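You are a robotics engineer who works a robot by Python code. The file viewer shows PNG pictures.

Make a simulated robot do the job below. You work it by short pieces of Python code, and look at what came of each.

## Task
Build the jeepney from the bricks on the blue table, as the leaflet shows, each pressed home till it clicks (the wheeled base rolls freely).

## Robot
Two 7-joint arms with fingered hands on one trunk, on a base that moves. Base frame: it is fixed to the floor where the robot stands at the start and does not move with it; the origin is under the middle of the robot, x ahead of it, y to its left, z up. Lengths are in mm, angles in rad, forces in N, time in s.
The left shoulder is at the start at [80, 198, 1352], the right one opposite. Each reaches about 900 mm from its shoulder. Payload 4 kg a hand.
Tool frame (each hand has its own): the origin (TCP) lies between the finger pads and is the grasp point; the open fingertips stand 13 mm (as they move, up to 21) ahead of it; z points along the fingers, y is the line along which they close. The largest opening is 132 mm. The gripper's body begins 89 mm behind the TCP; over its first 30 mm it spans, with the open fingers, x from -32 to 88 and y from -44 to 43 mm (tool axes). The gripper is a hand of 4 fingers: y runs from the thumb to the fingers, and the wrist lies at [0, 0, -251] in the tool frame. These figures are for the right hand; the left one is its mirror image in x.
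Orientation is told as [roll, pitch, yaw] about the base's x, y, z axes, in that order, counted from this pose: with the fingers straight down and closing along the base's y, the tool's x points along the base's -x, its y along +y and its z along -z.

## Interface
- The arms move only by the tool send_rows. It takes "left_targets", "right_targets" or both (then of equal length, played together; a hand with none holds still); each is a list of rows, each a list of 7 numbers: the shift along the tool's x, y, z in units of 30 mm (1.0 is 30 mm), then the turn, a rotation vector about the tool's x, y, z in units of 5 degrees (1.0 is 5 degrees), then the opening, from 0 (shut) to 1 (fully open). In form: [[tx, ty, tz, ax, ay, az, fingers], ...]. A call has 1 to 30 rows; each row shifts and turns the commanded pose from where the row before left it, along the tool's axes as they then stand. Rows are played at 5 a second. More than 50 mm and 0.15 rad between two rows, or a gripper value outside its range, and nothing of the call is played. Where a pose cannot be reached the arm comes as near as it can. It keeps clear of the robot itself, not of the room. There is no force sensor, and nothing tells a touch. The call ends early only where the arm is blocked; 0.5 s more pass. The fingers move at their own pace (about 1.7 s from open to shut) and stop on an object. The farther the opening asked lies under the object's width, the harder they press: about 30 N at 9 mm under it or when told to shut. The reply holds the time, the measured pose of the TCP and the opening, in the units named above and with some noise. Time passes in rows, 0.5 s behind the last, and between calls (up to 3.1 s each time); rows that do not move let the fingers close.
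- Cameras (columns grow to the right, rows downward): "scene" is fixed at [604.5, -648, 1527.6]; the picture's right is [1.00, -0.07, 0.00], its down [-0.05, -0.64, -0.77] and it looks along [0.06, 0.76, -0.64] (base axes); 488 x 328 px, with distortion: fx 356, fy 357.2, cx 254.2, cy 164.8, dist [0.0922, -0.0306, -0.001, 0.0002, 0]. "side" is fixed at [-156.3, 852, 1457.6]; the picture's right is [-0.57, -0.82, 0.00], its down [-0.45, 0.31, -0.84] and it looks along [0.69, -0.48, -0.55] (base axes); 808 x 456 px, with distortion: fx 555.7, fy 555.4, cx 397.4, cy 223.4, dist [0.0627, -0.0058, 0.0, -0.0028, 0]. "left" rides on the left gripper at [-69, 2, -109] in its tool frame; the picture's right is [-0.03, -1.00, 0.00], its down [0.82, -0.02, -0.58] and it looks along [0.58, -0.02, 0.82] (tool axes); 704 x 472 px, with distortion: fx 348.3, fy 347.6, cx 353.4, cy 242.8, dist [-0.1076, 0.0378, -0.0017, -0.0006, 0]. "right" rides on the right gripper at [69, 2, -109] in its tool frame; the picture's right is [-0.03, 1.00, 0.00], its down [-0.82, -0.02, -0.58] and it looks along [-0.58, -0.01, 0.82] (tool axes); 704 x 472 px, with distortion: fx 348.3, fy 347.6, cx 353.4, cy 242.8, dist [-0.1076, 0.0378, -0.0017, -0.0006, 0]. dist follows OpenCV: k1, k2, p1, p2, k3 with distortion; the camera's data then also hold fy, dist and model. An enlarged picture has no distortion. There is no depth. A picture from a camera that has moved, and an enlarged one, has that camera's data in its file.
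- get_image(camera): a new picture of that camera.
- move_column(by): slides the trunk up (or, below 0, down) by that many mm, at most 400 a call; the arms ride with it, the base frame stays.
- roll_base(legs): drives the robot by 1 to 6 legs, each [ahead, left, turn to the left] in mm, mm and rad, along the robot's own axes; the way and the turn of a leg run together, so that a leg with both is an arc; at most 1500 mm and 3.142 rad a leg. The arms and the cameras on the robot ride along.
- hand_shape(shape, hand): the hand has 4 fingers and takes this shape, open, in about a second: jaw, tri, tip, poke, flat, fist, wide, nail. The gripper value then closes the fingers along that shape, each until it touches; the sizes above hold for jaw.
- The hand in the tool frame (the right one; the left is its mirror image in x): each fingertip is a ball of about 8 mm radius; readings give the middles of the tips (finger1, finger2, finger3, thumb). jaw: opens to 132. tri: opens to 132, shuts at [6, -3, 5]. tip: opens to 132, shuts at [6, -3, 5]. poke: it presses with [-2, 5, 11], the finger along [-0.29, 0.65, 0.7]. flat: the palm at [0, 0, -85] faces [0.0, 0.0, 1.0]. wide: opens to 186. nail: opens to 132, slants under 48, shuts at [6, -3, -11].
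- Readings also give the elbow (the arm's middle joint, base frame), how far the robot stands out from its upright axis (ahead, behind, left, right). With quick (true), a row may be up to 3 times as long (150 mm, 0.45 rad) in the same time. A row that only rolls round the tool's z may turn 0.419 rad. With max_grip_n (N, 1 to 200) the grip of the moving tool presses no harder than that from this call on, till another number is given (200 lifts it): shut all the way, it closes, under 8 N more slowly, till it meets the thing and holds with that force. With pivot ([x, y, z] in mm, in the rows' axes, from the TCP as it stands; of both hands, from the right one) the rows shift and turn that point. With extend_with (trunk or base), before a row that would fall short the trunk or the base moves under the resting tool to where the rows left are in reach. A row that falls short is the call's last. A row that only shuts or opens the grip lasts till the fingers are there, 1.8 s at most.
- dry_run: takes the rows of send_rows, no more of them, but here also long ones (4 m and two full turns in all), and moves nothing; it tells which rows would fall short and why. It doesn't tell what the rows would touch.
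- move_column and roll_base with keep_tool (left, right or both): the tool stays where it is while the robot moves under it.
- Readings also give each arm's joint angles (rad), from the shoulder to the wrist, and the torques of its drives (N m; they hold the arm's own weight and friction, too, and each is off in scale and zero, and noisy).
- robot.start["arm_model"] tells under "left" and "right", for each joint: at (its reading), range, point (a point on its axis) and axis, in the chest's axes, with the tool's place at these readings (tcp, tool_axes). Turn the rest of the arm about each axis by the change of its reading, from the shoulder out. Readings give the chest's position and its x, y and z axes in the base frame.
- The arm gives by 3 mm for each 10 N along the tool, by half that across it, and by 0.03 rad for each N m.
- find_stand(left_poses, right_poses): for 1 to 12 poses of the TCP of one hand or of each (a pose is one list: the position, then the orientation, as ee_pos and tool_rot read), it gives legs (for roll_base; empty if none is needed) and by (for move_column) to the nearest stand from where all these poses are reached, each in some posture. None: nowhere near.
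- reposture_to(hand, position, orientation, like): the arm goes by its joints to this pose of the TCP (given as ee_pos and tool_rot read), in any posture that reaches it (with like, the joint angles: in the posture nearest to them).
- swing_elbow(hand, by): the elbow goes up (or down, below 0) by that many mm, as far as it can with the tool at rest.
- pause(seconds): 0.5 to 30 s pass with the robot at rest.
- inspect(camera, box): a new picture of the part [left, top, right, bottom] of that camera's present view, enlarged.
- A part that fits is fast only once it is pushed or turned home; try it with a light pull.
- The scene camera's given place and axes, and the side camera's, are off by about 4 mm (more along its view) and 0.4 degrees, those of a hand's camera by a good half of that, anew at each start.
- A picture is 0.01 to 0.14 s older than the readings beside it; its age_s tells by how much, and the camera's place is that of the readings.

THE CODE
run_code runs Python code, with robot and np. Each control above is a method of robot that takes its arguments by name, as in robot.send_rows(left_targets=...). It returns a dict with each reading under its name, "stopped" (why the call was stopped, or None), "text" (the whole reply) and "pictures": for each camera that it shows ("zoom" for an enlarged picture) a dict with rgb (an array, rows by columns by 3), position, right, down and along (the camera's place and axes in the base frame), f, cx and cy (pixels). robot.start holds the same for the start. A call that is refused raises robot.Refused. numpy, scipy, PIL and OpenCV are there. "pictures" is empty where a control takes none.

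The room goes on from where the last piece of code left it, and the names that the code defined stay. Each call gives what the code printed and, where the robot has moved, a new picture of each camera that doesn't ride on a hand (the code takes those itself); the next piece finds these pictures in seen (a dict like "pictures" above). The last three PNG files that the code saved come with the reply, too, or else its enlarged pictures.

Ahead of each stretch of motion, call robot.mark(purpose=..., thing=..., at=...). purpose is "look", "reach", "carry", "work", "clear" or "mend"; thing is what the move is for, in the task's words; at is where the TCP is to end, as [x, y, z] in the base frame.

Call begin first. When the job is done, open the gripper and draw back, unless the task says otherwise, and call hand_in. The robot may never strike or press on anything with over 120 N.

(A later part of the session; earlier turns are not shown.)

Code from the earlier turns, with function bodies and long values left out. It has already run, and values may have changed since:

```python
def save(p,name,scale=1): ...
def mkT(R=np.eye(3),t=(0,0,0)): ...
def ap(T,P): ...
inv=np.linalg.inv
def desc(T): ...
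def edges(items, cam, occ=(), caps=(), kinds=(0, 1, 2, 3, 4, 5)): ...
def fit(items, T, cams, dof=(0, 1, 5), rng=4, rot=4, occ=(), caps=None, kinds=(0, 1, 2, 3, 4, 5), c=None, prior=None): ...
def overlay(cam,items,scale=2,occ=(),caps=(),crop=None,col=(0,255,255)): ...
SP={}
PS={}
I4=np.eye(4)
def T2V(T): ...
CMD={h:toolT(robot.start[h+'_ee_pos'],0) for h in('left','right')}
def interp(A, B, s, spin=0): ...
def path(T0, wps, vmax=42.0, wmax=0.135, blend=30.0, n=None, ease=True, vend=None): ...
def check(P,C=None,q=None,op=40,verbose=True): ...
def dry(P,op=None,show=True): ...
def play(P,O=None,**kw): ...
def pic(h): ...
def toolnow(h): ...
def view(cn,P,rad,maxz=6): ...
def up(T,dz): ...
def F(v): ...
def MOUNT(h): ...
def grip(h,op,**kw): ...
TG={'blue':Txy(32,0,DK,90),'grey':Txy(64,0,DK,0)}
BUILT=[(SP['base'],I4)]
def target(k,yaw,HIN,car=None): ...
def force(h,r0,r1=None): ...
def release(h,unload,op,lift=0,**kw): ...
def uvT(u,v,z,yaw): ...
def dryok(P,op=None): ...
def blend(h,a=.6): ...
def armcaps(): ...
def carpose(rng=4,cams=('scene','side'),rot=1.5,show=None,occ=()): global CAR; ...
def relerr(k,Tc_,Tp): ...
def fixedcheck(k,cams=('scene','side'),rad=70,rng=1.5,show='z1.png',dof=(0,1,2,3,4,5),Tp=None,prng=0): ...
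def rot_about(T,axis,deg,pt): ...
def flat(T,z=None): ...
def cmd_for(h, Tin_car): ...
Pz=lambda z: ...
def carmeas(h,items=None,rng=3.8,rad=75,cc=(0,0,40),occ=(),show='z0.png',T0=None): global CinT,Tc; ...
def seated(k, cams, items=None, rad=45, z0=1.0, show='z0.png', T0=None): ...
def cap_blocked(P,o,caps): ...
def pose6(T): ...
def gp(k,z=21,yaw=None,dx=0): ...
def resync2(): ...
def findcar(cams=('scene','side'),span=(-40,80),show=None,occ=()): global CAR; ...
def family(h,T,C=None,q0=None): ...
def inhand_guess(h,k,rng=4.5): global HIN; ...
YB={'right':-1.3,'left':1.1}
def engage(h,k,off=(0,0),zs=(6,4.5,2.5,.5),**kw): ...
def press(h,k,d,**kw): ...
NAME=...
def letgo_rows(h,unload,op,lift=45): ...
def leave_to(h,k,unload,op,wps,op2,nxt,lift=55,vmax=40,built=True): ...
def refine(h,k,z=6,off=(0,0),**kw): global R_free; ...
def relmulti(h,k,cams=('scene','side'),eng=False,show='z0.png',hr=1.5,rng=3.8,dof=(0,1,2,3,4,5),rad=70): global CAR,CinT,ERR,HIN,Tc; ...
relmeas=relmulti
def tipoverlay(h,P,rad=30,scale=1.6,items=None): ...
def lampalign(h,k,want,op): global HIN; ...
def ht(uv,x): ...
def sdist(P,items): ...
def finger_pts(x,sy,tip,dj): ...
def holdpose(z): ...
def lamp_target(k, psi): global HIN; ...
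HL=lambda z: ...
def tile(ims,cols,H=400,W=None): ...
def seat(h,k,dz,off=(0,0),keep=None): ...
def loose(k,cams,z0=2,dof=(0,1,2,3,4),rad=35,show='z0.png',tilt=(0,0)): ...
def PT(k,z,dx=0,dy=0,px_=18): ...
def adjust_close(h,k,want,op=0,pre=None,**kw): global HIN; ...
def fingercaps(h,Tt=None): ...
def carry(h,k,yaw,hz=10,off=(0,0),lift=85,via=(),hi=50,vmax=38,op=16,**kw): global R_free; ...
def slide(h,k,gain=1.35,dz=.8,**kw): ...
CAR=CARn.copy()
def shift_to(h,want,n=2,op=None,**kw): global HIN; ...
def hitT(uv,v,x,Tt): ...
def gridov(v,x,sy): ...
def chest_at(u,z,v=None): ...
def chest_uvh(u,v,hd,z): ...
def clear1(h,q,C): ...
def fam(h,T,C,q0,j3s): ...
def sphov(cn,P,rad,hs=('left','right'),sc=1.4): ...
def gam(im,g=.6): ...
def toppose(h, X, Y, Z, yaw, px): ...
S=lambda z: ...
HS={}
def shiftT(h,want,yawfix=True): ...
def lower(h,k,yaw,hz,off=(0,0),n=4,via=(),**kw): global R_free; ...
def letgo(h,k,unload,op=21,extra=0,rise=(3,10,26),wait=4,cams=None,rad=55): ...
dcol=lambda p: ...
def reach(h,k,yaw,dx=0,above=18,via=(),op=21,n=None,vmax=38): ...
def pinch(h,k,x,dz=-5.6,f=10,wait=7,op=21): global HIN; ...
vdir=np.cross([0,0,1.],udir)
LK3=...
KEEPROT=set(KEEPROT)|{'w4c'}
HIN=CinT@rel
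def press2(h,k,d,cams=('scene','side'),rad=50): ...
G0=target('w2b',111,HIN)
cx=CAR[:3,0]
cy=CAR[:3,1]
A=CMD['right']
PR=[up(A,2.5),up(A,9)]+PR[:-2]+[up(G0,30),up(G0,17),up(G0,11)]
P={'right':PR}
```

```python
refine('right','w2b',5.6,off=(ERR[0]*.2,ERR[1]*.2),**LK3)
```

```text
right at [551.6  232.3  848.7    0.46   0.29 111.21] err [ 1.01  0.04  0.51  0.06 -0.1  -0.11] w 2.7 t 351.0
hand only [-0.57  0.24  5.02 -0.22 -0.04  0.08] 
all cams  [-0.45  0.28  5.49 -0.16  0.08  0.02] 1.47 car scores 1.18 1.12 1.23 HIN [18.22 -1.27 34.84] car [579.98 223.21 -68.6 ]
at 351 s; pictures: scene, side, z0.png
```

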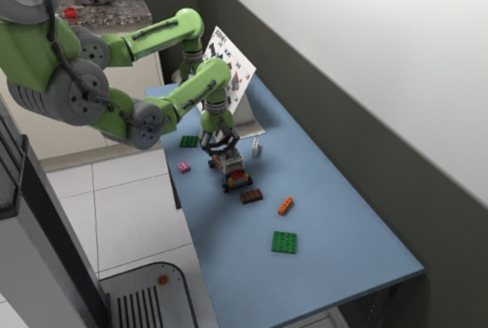

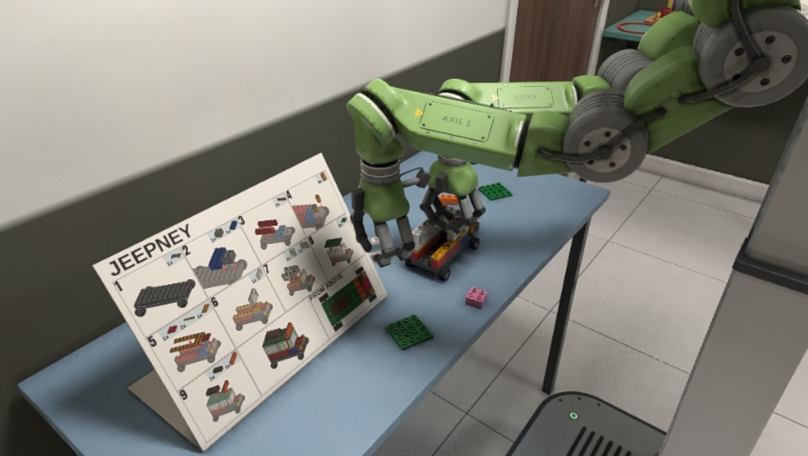

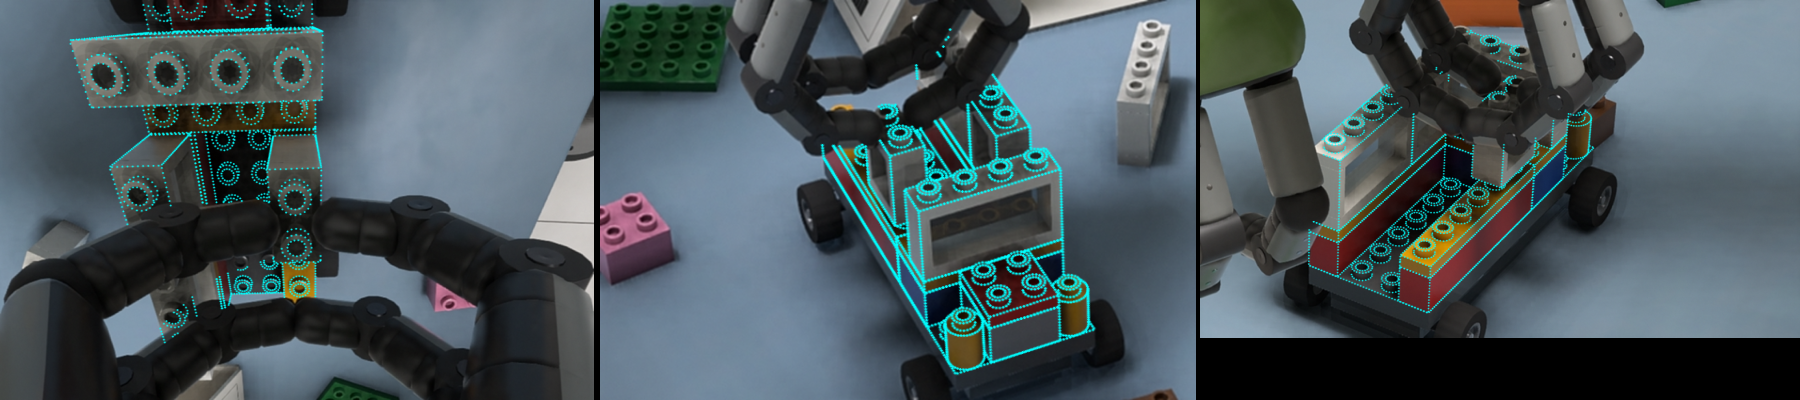

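```python
KEEPROT=set(KEEPROT)|{'w2b'}
r=engage('right','w2b',off=(ERR[0]*.4,ERR[1]*.4),zs=(4.8,3.2,1.4),**LK3)
if ERR[2]<3.75 and np.hypot(*ERR[:2])<.5: rel=press2('right','w2b',10)
```

```text
right at [554.1  233.6  845.4    0.34   0.29 111.21] err [ 3.56  1.66  1.3  -0.05 -0.1  -0.11] w 2.6 t 351.9
hand only [ 0.04  1.52  3.74 -1.29  0.26 -0.01] 
all cams  [ 0.2   1.56  4.1  -1.2   0.27 -0.07] 1.49 car scores 1.15 1.12 1.22 HIN [18.12 -0.61 34.7 ] car [579.59 224.36 -68.53]
F [  5.04   8.39 -15.26]
at 352 s; pictures: scene, side, z0.png
```

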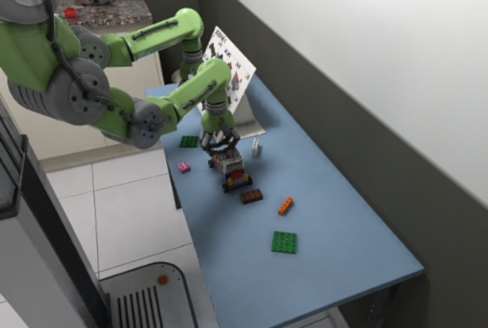

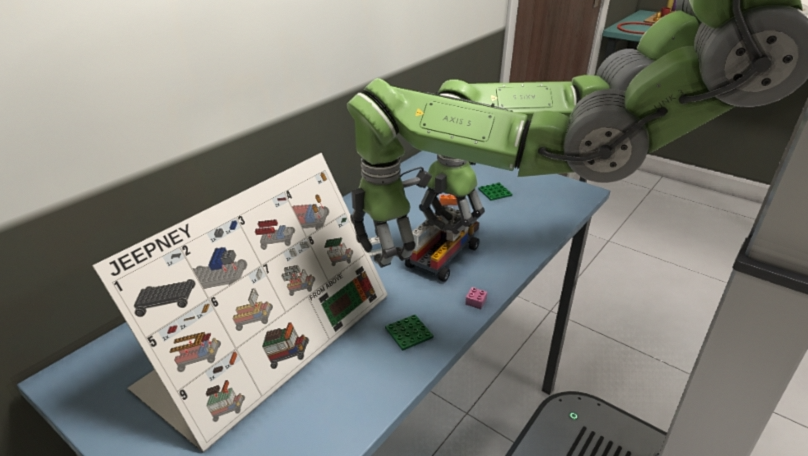

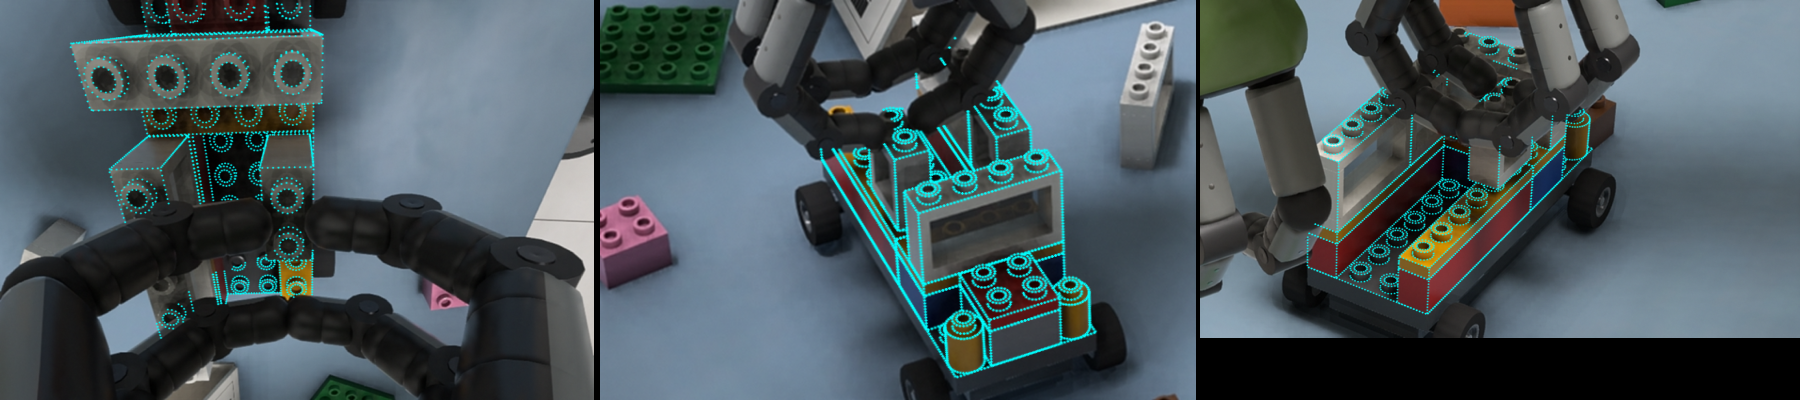

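```python
robot.mark(purpose='mend',thing=NAME['w2b'],at=F(CMD['right'][:3,3]))
A=CMD['right'];d=-2.0*CAR[:3,1]
R_free=play({'right':[up(A,2.4),up(A,3.8),mkT(t=d)@up(A,3.9)]});relmeas('right','w2b',**LK3)
```

```text
right at [549.2  231.2  848.2    0.34   0.29 111.21] err [ 0.52 -0.01  0.2  -0.05 -0.1  -0.11] w 2.5 t 353.0
hand only [-0.56 -2.1   5.24 -0.48  0.11 -0.12] 
all cams  [-0.39 -2.09  5.73 -0.41  0.21 -0.05] 1.42 car scores 1.18 1.12 1.23 HIN [18.15 -1.11 34.79] car [580.05 223.06 -68.6 ]
at 353 s; pictures: scene, side, z0.png
```

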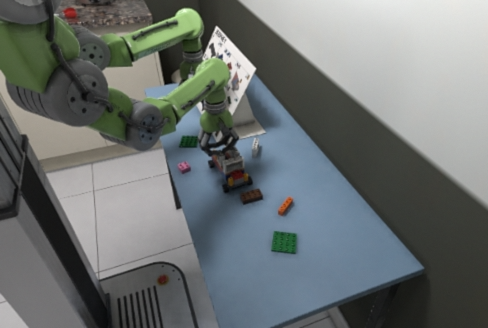

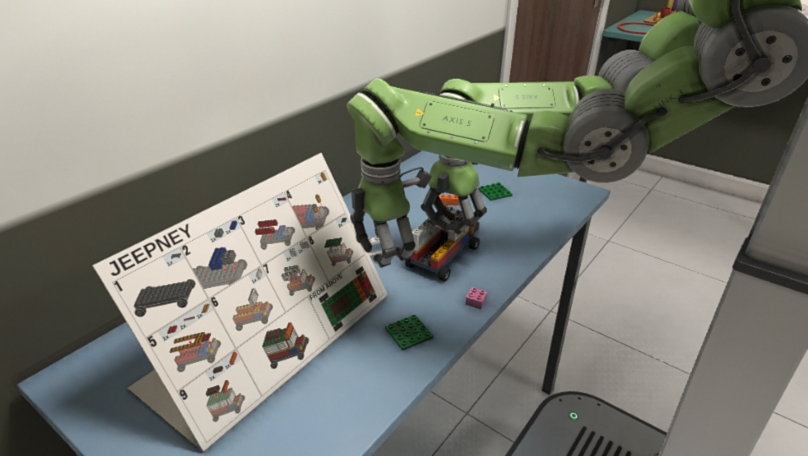

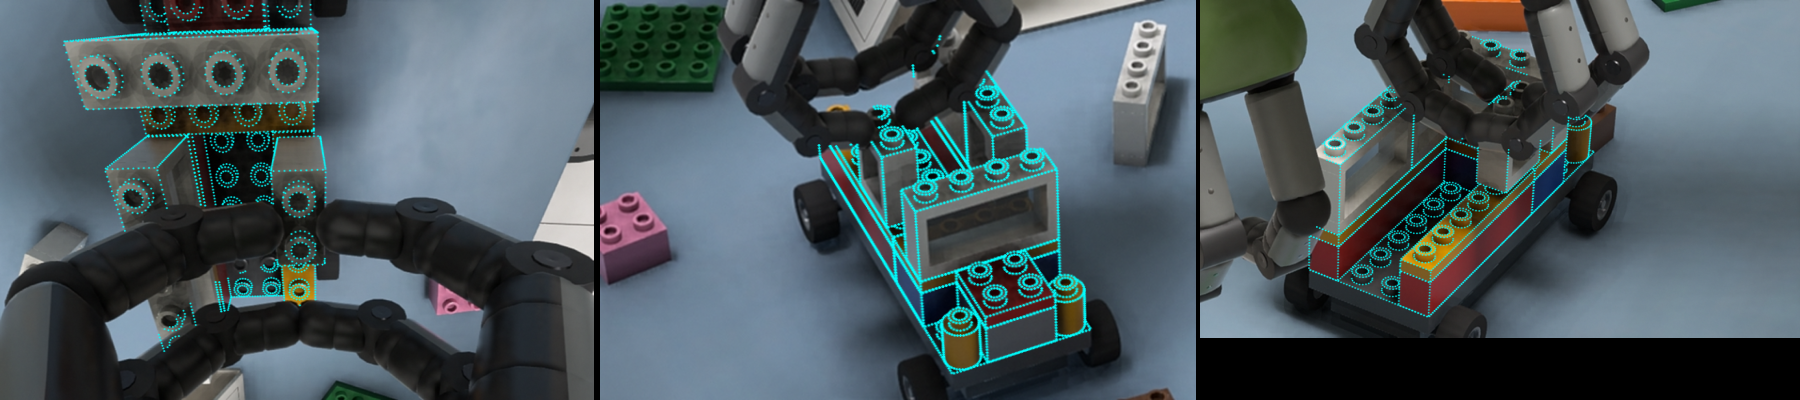

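```python
robot.mark(purpose='work',thing=NAME['w2b'],at=F(seat('right','w2b',0)[:3,3]))
A=CMD['right'];d=.3*CAR[:3,1]+.15*CAR[:3,0]
R_free=play({'right':[mkT(t=d)@up(A,-1.3)]});relmeas('right','w2b',**LK3)
```

```text
right at [550.3  232.3  846.5    0.46   0.29 111.21] err [ 1.29  1.12 -0.2   0.06 -0.1  -0.11] w 2.5 t 353.5
hand only [-0.31 -1.28  4.23 -0.56  0.02  0.01] 
all cams  [-0.12 -1.23  4.67 -0.47  0.04  0.04] 1.43 car scores 1.19 1.13 1.24 HIN [18.2  -1.09 34.84] car [580.04 223.07 -68.6 ]
at 354 s; pictures: scene, side, z0.png
```

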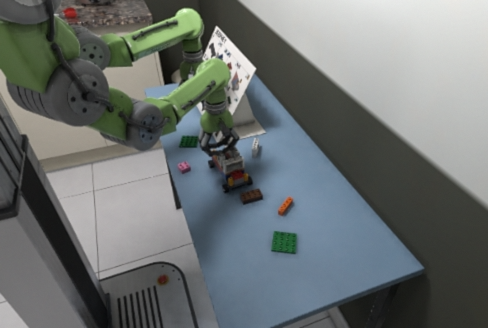

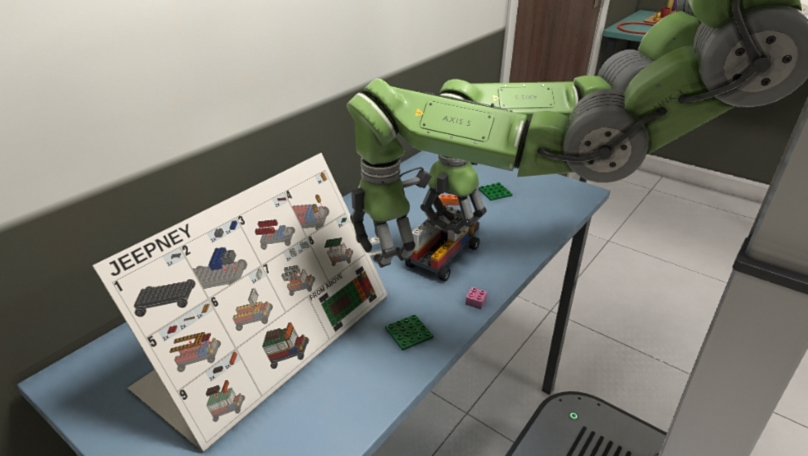

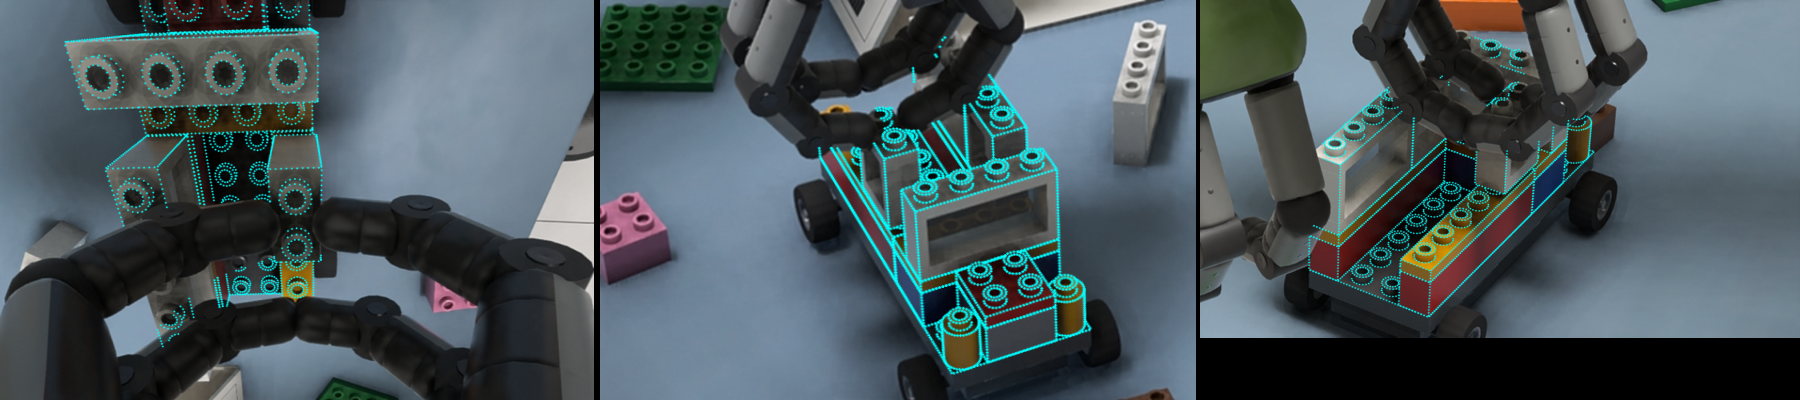

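```python
A=CMD['right'];d=.8*CAR[:3,1]+.1*CAR[:3,0]
r=play({'right':[mkT(t=d)@up(A,-.1),mkT(t=d)@up(A,-.9),mkT(t=d)@up(A,-1.9)]});relmeas('right','w2b',**LK3)
```

```text
right at [552.3  231.8  845.3    0.34   0.29 111.21] err [ 2.5   0.42  0.5  -0.05 -0.1  -0.11] w 3.0 t 354.2
hand only [-0.55 -0.46  3.39 -0.85  0.11  0.24] 
all cams  [-0.21 -0.52  4.25 -0.86  0.25  0.26] 1.41 car scores 1.17 1.12 1.24 HIN [18.01 -0.85 34.62] car [579.96 223.23 -68.6 ]
at 354 s; pictures: scene, side, z0.png
```

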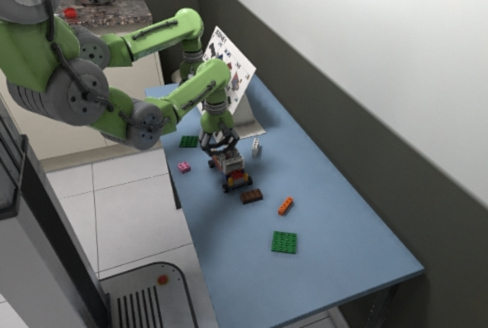

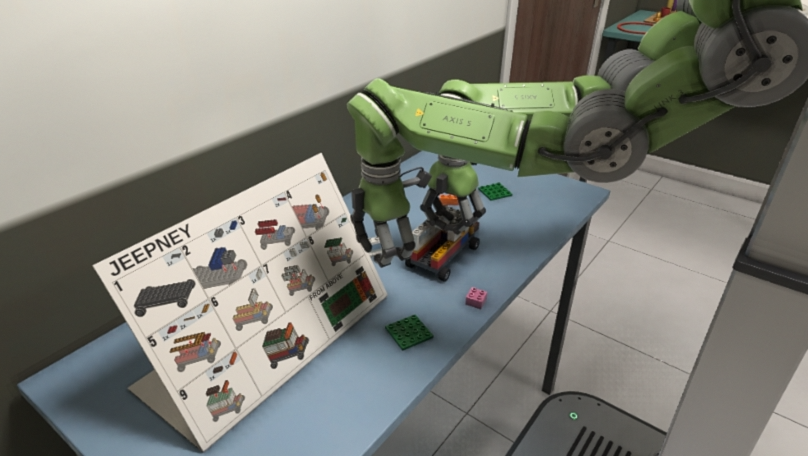

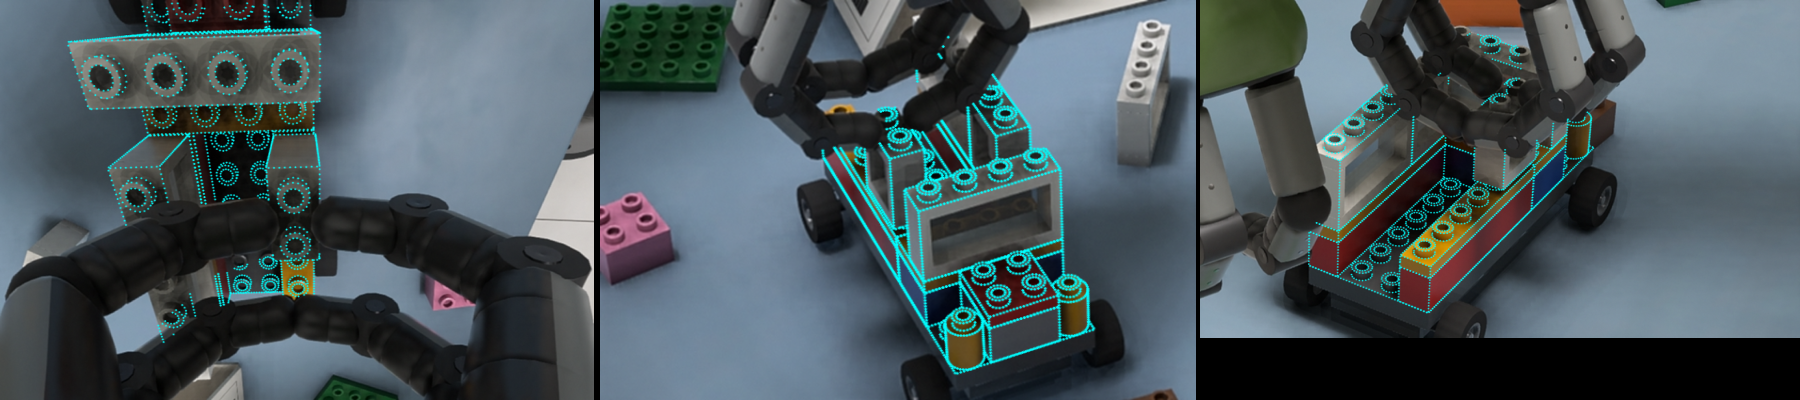

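```python
A=CMD['right'];d=.25*CAR[:3,1]+.15*CAR[:3,0]
r=play({'right':[mkT(t=d)@up(A,-.5),mkT(t=d)@up(A,-1.6)]});relmeas('right','w2b',show=None,**LK3);rel=loose('w2b',('scene','side'),z0=3.4,rad=45)
```

```text
right at [552.1  231.8  844.8    0.34   0.34 111.33] err [ 2.02  0.47  1.6  -0.05 -0.04  0.01] w 3.8 t 354.9
hand only [-0.54 -0.51  3.32 -1.86  0.02  0.37] 
all cams  [-0.2  -0.51  4.29 -1.78  0.26  0.25] 1.42 car scores 1.2 1.11 1.23 HIN [17.96 -0.12 34.02] car [579.8  223.86 -68.55]
scene 1.1; side 1.23; w2b [ 0.09 -0.59  4.36 -1.76  0.02  0.  ] 1.44
at 355 s; pictures: scene, side, z0.png
```

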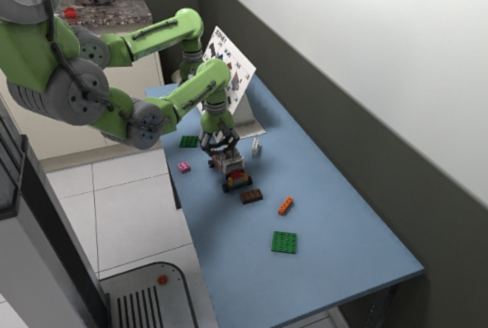

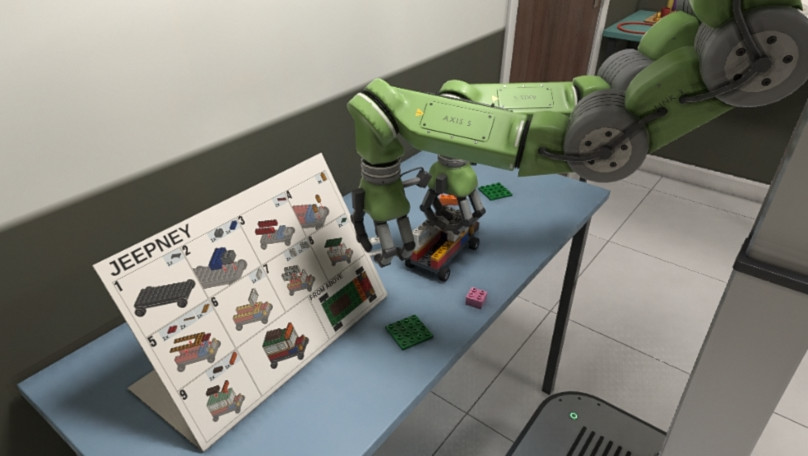

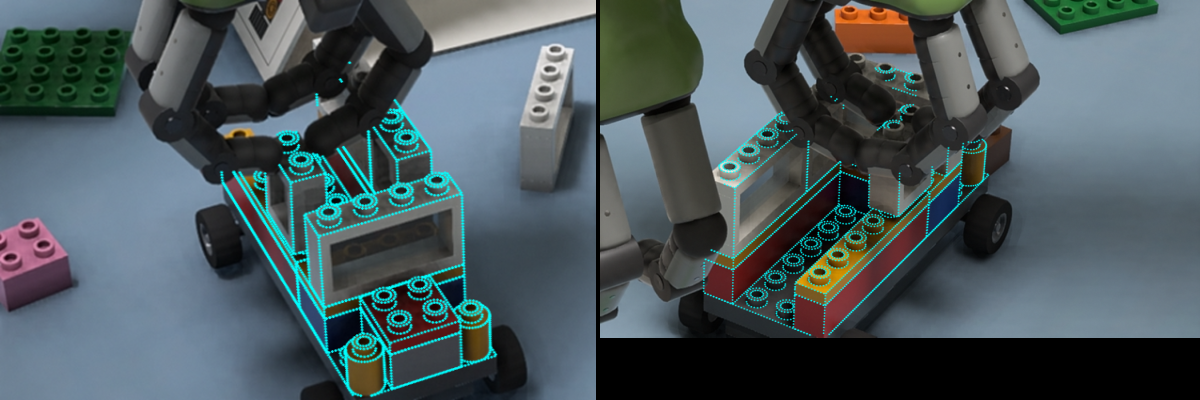

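```python
A=CMD['right'];d=.6*CAR[:3,1]
r=play({'right':[mkT(t=d*.6)@up(A,1.2),mkT(t=d)@up(A,2.3)]});relmeas('right','w2b',show=None,**LK3);rel=loose('w2b',('scene','side'),z0=3.4,rad=45)
```

```text
right at [552.3  232.6  845.8    0.46   0.4  111.38] err [1.66 1.05 0.3  0.06 0.02 0.07] w 3.3 t 355.8
hand only [-0.24 -1.06  4.11 -1.88 -0.    0.03] 
all cams  [-0.17 -0.91  4.35 -1.66  0.07 -0.14] 1.45 car scores 1.19 1.11 1.24 HIN [18.09 -0.34 34.25] car [580.17 222.69 -68.62]
scene 1.11; side 1.23; w2b [-0.04 -0.8   4.35 -1.41 -0.1   0.  ] 1.4
at 356 s; pictures: scene, side, z0.png
```

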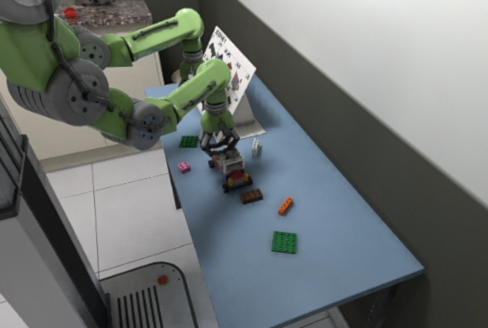

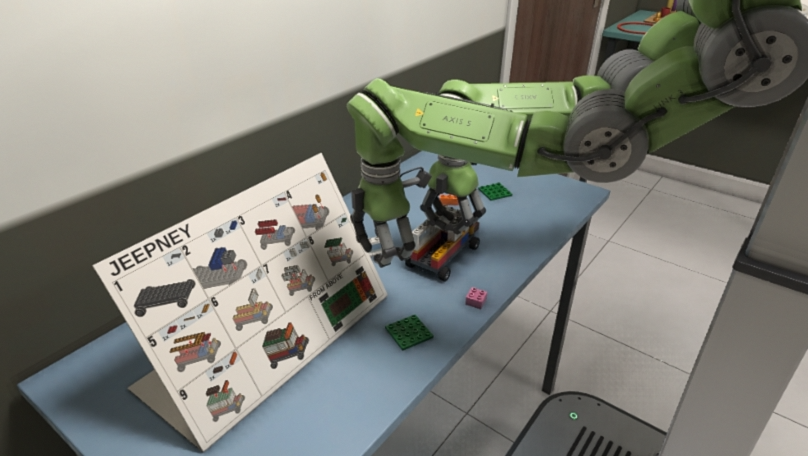

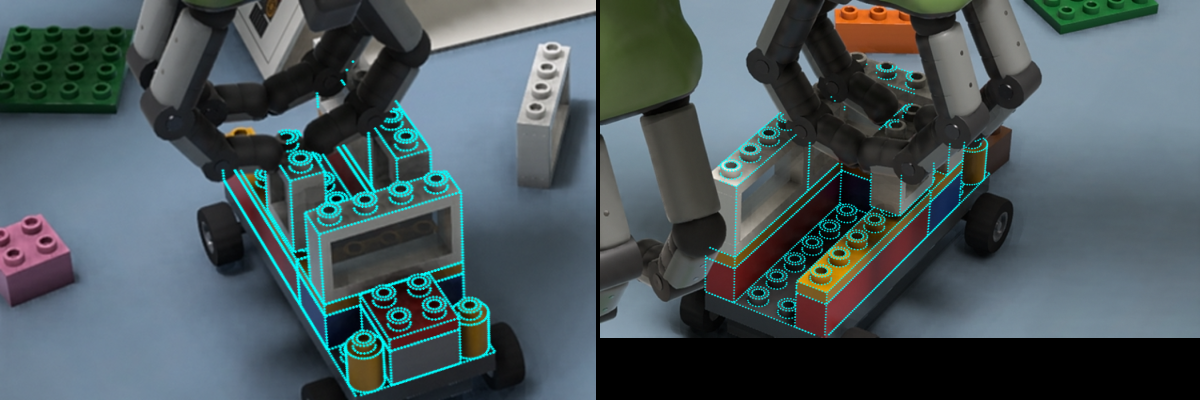

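```python
A=CMD['right'];d=1.05*CAR[:3,1]
r=play({'right':[mkT(t=d*.5)@up(A,.1),mkT(t=d)@up(A,0),mkT(t=d)@up(A,-.6)]});relmeas('right','w2b',show=None,**LK3);rel=loose('w2b',('scene','side'),z0=3.4,rad=45)
```

```text
right at [552.6  232.9  845.1    0.52   0.29 111.33] err [ 0.98  0.97  0.2   0.12 -0.1   0.01] w 3.3 t 356.5
hand only [-0.08 -0.07  3.65 -1.4  -0.09  0.02] 
all cams  [-0.06 -0.    3.74 -1.28 -0.08 -0.04] 1.43 car scores 1.17 1.11 1.22 HIN [18.23 -0.56 34.28] car [580.05 223.03 -68.6 ]
scene 1.1; side 1.22; w2b [ 0.2   0.14  3.63 -1.19 -0.34 -0.  ] 1.35
at 356 s; pictures: scene, side, z0.png
```

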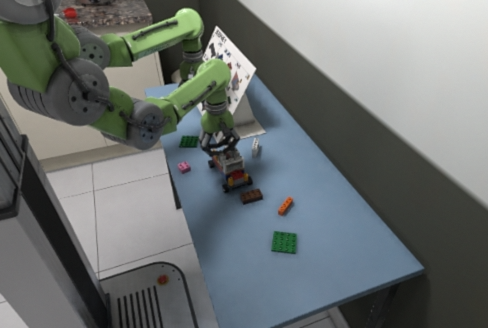

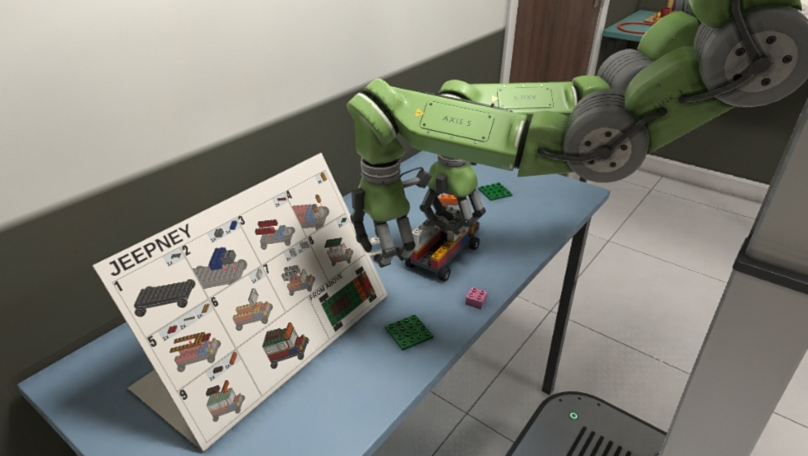

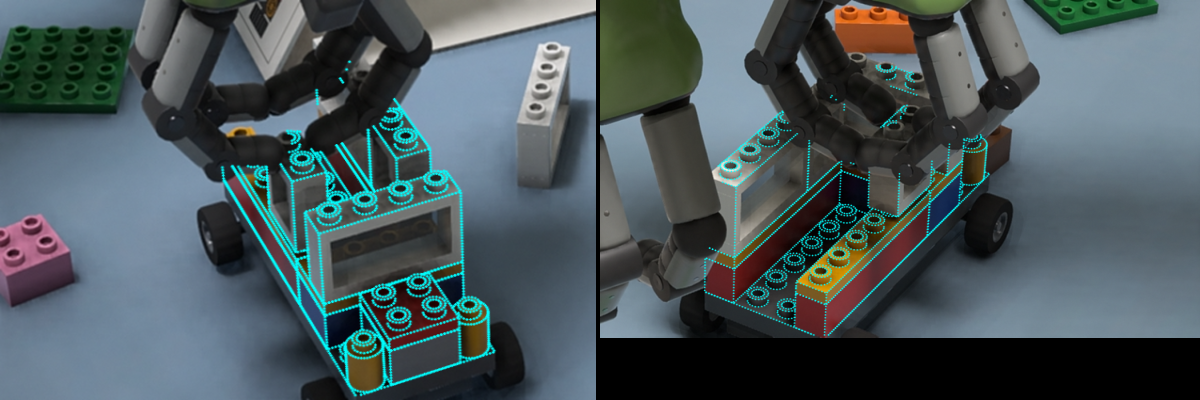

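```python
A=CMD['right'];cy=CAR[:3,1]
r=play({'right':[mkT(t=-cy*y)@up(A,-z) for z,y in((1.5,0),(3.5,.5),(6,1.1),(8.5,1.5),(11,1.7))]})
print('F',force('right',R_free),r['right_fingertips']);carpose(rng=4,occ=[(SP['w2b'],CAR@TG['w2b'])]);rel=loose('w2b',('scene','side'),z0=.5,rad=45)
```

```text
right at [551.9  235.1  839.6    0.17   0.4  111.38] err [ 1.86  3.79  5.7  -0.22  0.02  0.07] w 4.4 t 357.8
F [  2.63   3.1  -15.39] [[18.0, 13.9, -12.1], [-18.3, 5.3, -10.7], [-18.2, -6.1, -10.9], [18.1, -11.6, -11.9]]
car [579.3  225.   -68.57] moved [-2.11  0.02  0.03] 1.16
scene 1.12; side 1.22; w2b [ 0.22  0.07  0.04 -0.67 -0.11  0.  ] 1.4
at 360 s; pictures: scene, side, z0.png
```

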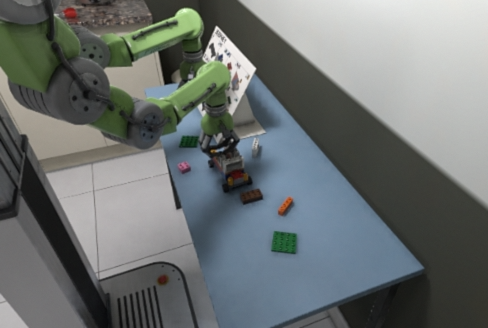

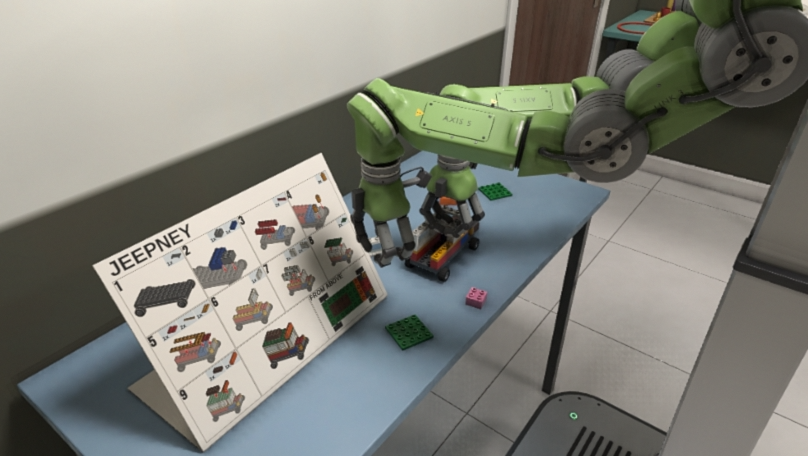

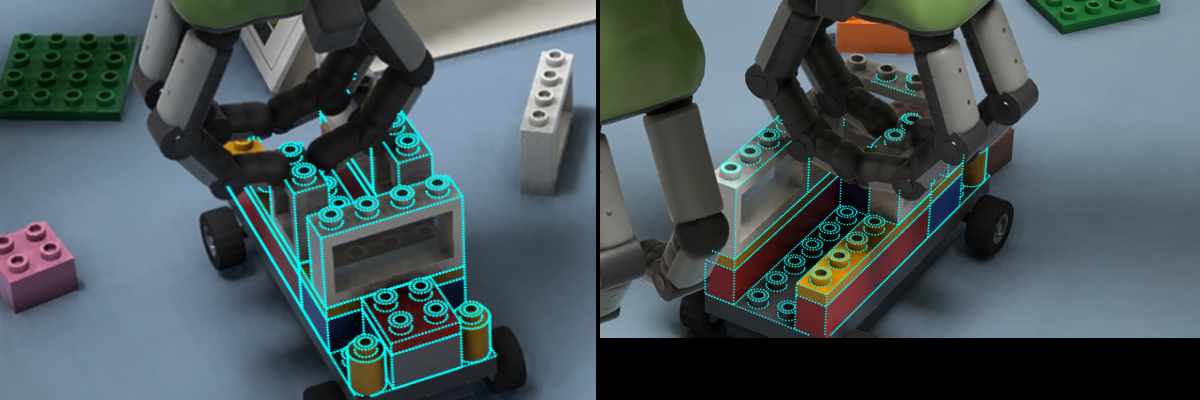

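```python
A0=CMD['right'];A=mkT(t=cy*.7)@up(A0,7.2)
Ts=[interp(A0,A,s) for s in(.35,.65,.88,1)]+[A]*4+[up(A,z) for z in(3,10,26)]
robot.mark(purpose='clear',thing=NAME['w2b'],at=F(Ts[-1][:3,3]))
r=play({'right':Ts},{'right':[0]*4+[19]});print(r['right_fingertips'])
BUILT.append((SP['w2b'],TG['w2b']));findcar(span=(-12,12));rel=loose('w2b',('scene','side'),z0=.3,rad=45,show=None);rel=loose('w2b',('scene','side','right'),z0=.3,rad=55)
```

```text
right at [551.1  231.7  867.2    0.46   0.23 111.21] err [ 0.41  0.13  0.1   0.06 -0.16 -0.11] w 19.2 t 363.2
[[17.9, 17.7, -11.0], [-18.0, 17.9, -10.4], [-18.2, -18.1, -11.6], [17.9, -16.8, -11.0]]
[[  1.1    1.     0.  ]
 [  0.85  -1.     0.  ]
 [  0.75 -15.     0.  ]]
car [579.7  223.75 -68.49] moved [ 0.3  -0.09  0.07] 1.21
scene 1.14; side 1.27; w2b [-0.05  0.1  -0.04 -0.58  0.09  0.  ] 1.36
scene 1.14; side 1.27; right 1.2; w2b [-0.07  0.15 -0.09 -0.71  0.14  0.  ] 1.34
at 363 s; pictures: scene, side, z0.png
```

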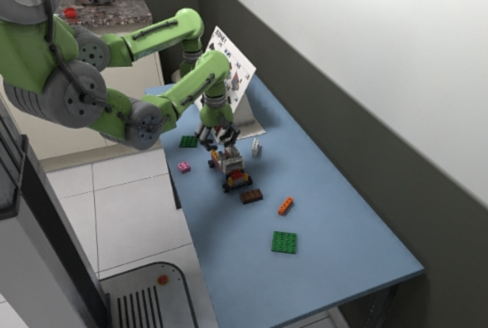

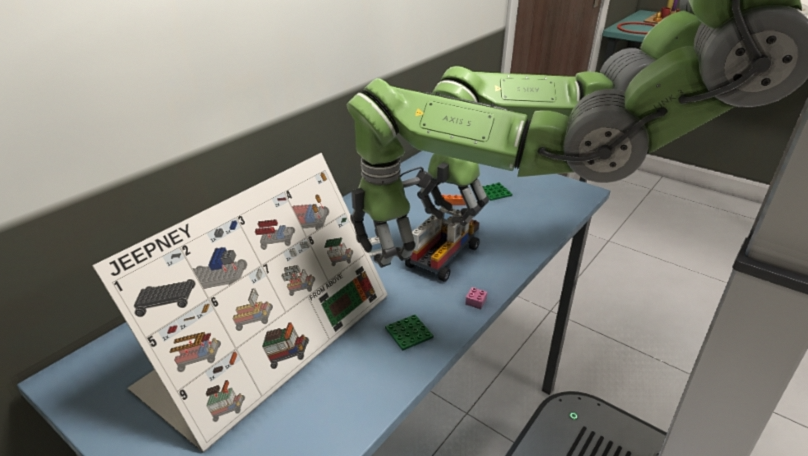

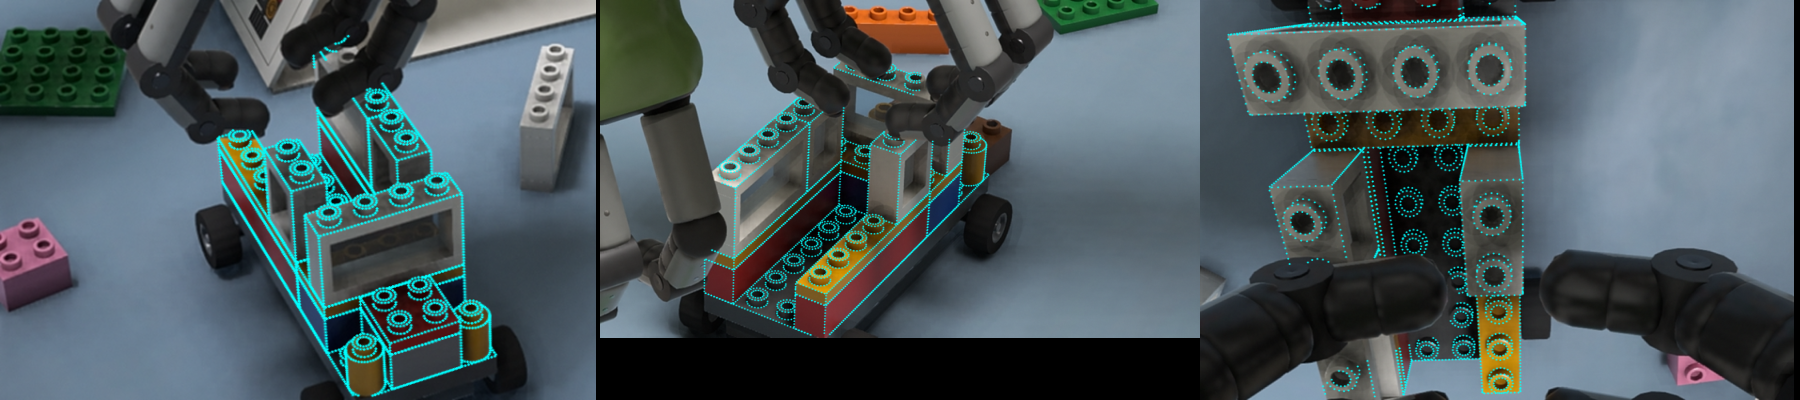

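```python
def tops(h,ks,cc=(0,0,96),rad=70,show='z0.png'):
    Tt=toolnow(h);v,_=view(h,ap(CAR,cc),rad);caps=[fingercaps(h,Tt)]
    cap=lambda k:((SP[k][0],SP[k][1],.6,'b'),TG[k]@mkT(t=(0,0,SP[k][2]-.6)))
    T,s=fit(BUILT,CAR,[v],rng=3.8,rot=0,caps=caps,c=cc);T,s=fit(BUILT,T,[v],dof=(0,1,2,3,4,5),rng=0,caps=caps,c=cc)
    its=[]
    for k in ks:
        sp,Tr=cap(k)
        if len(edges([(sp,T@Tr)],v,(),caps[0])[0])<40: continue
        Tk,s=fit([(sp,I4)],T@Tr,[v],dof=(0,1),rng=0,caps=caps);print(k,((inv(T)@Tk)[:3,3]-Tr[:3,3])[:2],round(s,2));its.append((sp,Tk))
    if show: save(overlay(v,its,1.6,caps=caps[0]),show)
tops('right',('w4a','w2a','w2b','w4c'))
save(gam(view('right',ap(CAR,[16,-24,70]),18)[0]['rgb'],.8),'z1.png',1.2)
```

```text
w4a [-0.01 -0.26] 1.47
w2a [-0.02 -0.24] 0.92
w2b [0.02 0.48] 1.33
w4c [-0.13  0.06] 1.09
at 363 s; pictures: z0.png, z1.png
```

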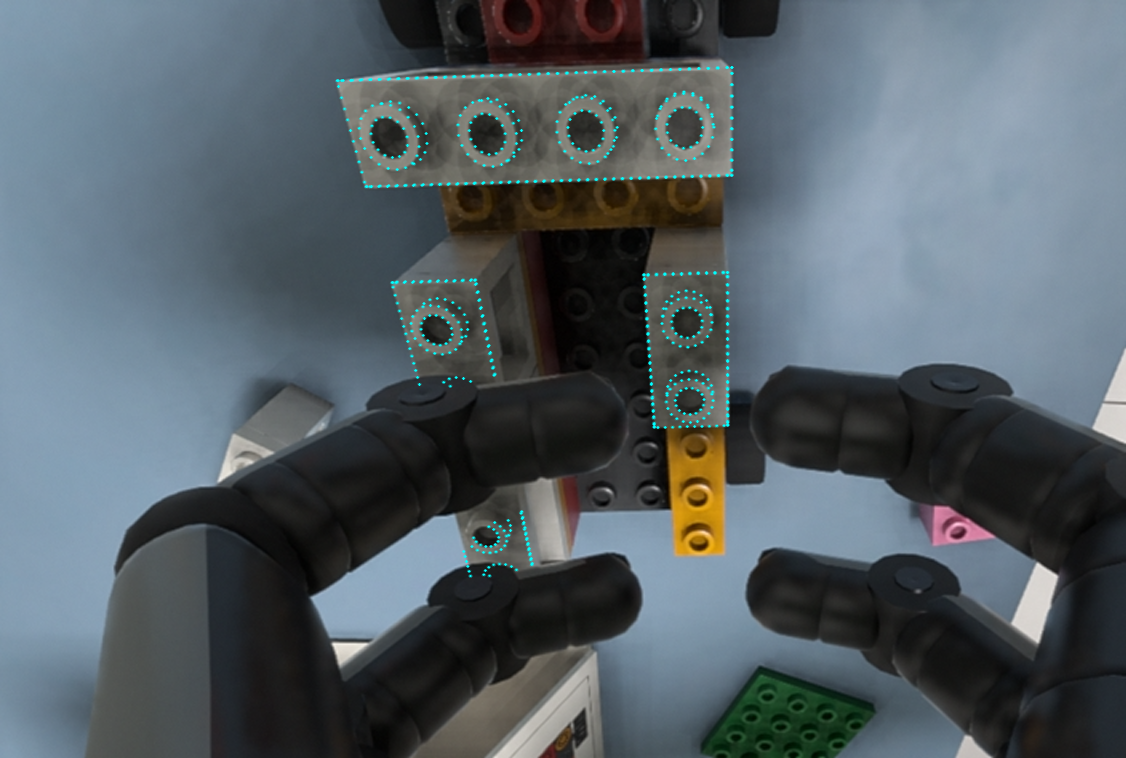

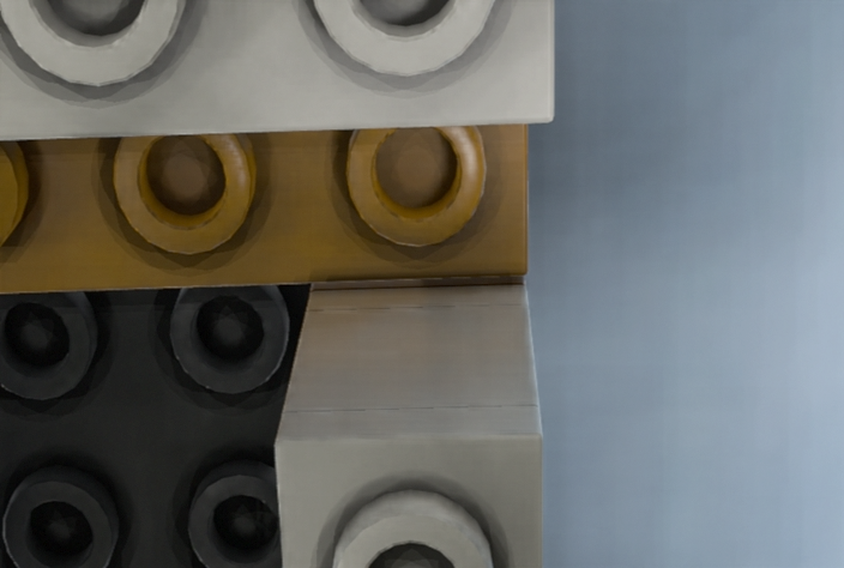

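```python
aL=desc(PS['w4b'])[5]-180;aR=desc(PS['greenB'])[5]+90
GL=gp('w4b',32.8+14,aL)@mkT(t=(0,-YB['left'],0));GR=gp('greenB',24,aR)@mkT(t=(-.6,-YB['right'],0))
PR=path(CMD['right'],[up(CMD['right'],20),mkT(t=vdir*110)@up(GR,105),GR],n=13)
PL_=[CMD['left']]*3+path(CMD['left'],[uvT(200,590,895,-99),uvT(290,553,875,aL),GL],n=10,blend=30)
P={'left':PL_,'right':PR};q=check(P,op=45)
print([tuple(ap(inv(CAR),T[:3,3]).round().astype(int).tolist()) for T in PR]);print([tuple(ap(inv(CAR),T[:3,3]).round().astype(int).tolist()) for T in PL_])
print(dry(P))
```

```text
{'leaf': 39.08, 'wall': 186.01, 'arms': 85.89, 'ik': 0.02, 'j7': 0.17} {'left': array([-0.07,  0.31,  0.48,  0.48,  0.44, -1.51, -0.03]), 'right': array([ 0.08,  0.1 ,  0.26,  1.04,  2.64,  1.67, -0.06])}
[(-16, -24, 135), (16, -15, 137), (50, -6, 135), (83, 3, 134), (116, 12, 133), (150, 20, 131), (183, 29, 129), (215, 34, 117), (241, 33, 94), (266, 31, 70), (291, 29, 47), (307, 28, 31), (314, 28, 24)]
[(-236, -12, 156), (-236, -12, 156), (-236, -12, 156), (-219, -6, 155), (-187, 6, 152), (-154, 17, 149), (-123, 33, 146), (-103, 60, 139), (-88, 91, 132), (-76, 117, 113), (-75, 124, 80), (-75, 127, 57), (-74, 128, 47)]
DRY: every row is in reach
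True
at 363 s; pictures: scene, side
```

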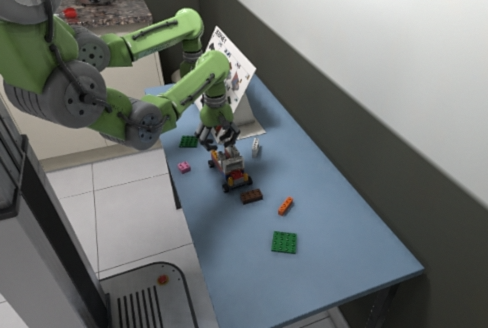

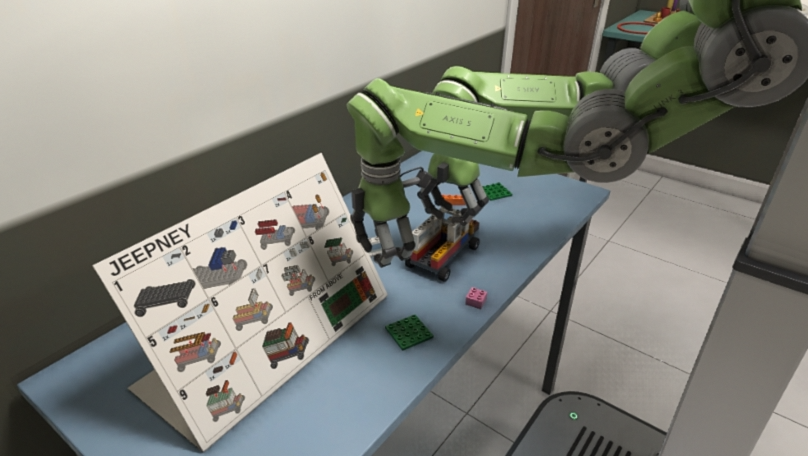

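```python
robot.mark(purpose='reach',thing='1x4 window and green roof plate',at=F(up(GL,-14)[:3,3]))
r=play(P,{'right':[19,19,19,54]});print(r['left_fingertips'],r['right_fingertips'])
ims=[]
for h_,k in(('right','greenB'),('left','w4b')):
    inhand_guess(h_,k);HS[h_]=HIN.copy();ims.append(overlay(view(h_,ap(toolnow(h_),HIN[:3,3]),55)[0],[(SP[k],toolnow(h_)@HIN)],1.2,caps=fingercaps(h_)))
save(tile(ims,2,480,720),'z0.png')
```

```text
left at [ 672.4   341.4   794.7    -0.34    0.   -102.96] err [ 0.87  1.44 -0.9  -0.34  0.    0.38] w 20.6 t 366.8
right at [719.5  -57.2  771.7    0.     0.11  77.18] err [-1.17  1.37 -1.1   0.    0.11 -0.31] w 53.8 t 366.8
[[-18.4, 18.6, -10.4], [17.9, 19.4, -11.6], [18.3, -17.8, -10.7], [-18.3, -18.1, -10.1]] [[18.0, 34.9, -6.9], [-17.6, 34.3, -7.0], [-18.1, -34.3, -7.2], [18.0, -35.3, -7.4]]
right greenB [0.15 2.38 0.05] [0.03 1.7  1.33 0.04] 1.22
greenB in hand [ 0.58 -2.45 22.78] [-179.92   -0.01  -90.15] 1.29
left w4b [ 1.2  -0.19 -0.07] [ 1.14 -0.66  0.96 -0.13] 1.37
w4b in hand [ 0.61  0.49 45.82] [-0.27  0.03  0.4 ] 1.45
at 367 s; pictures: scene, side, z0.png
```

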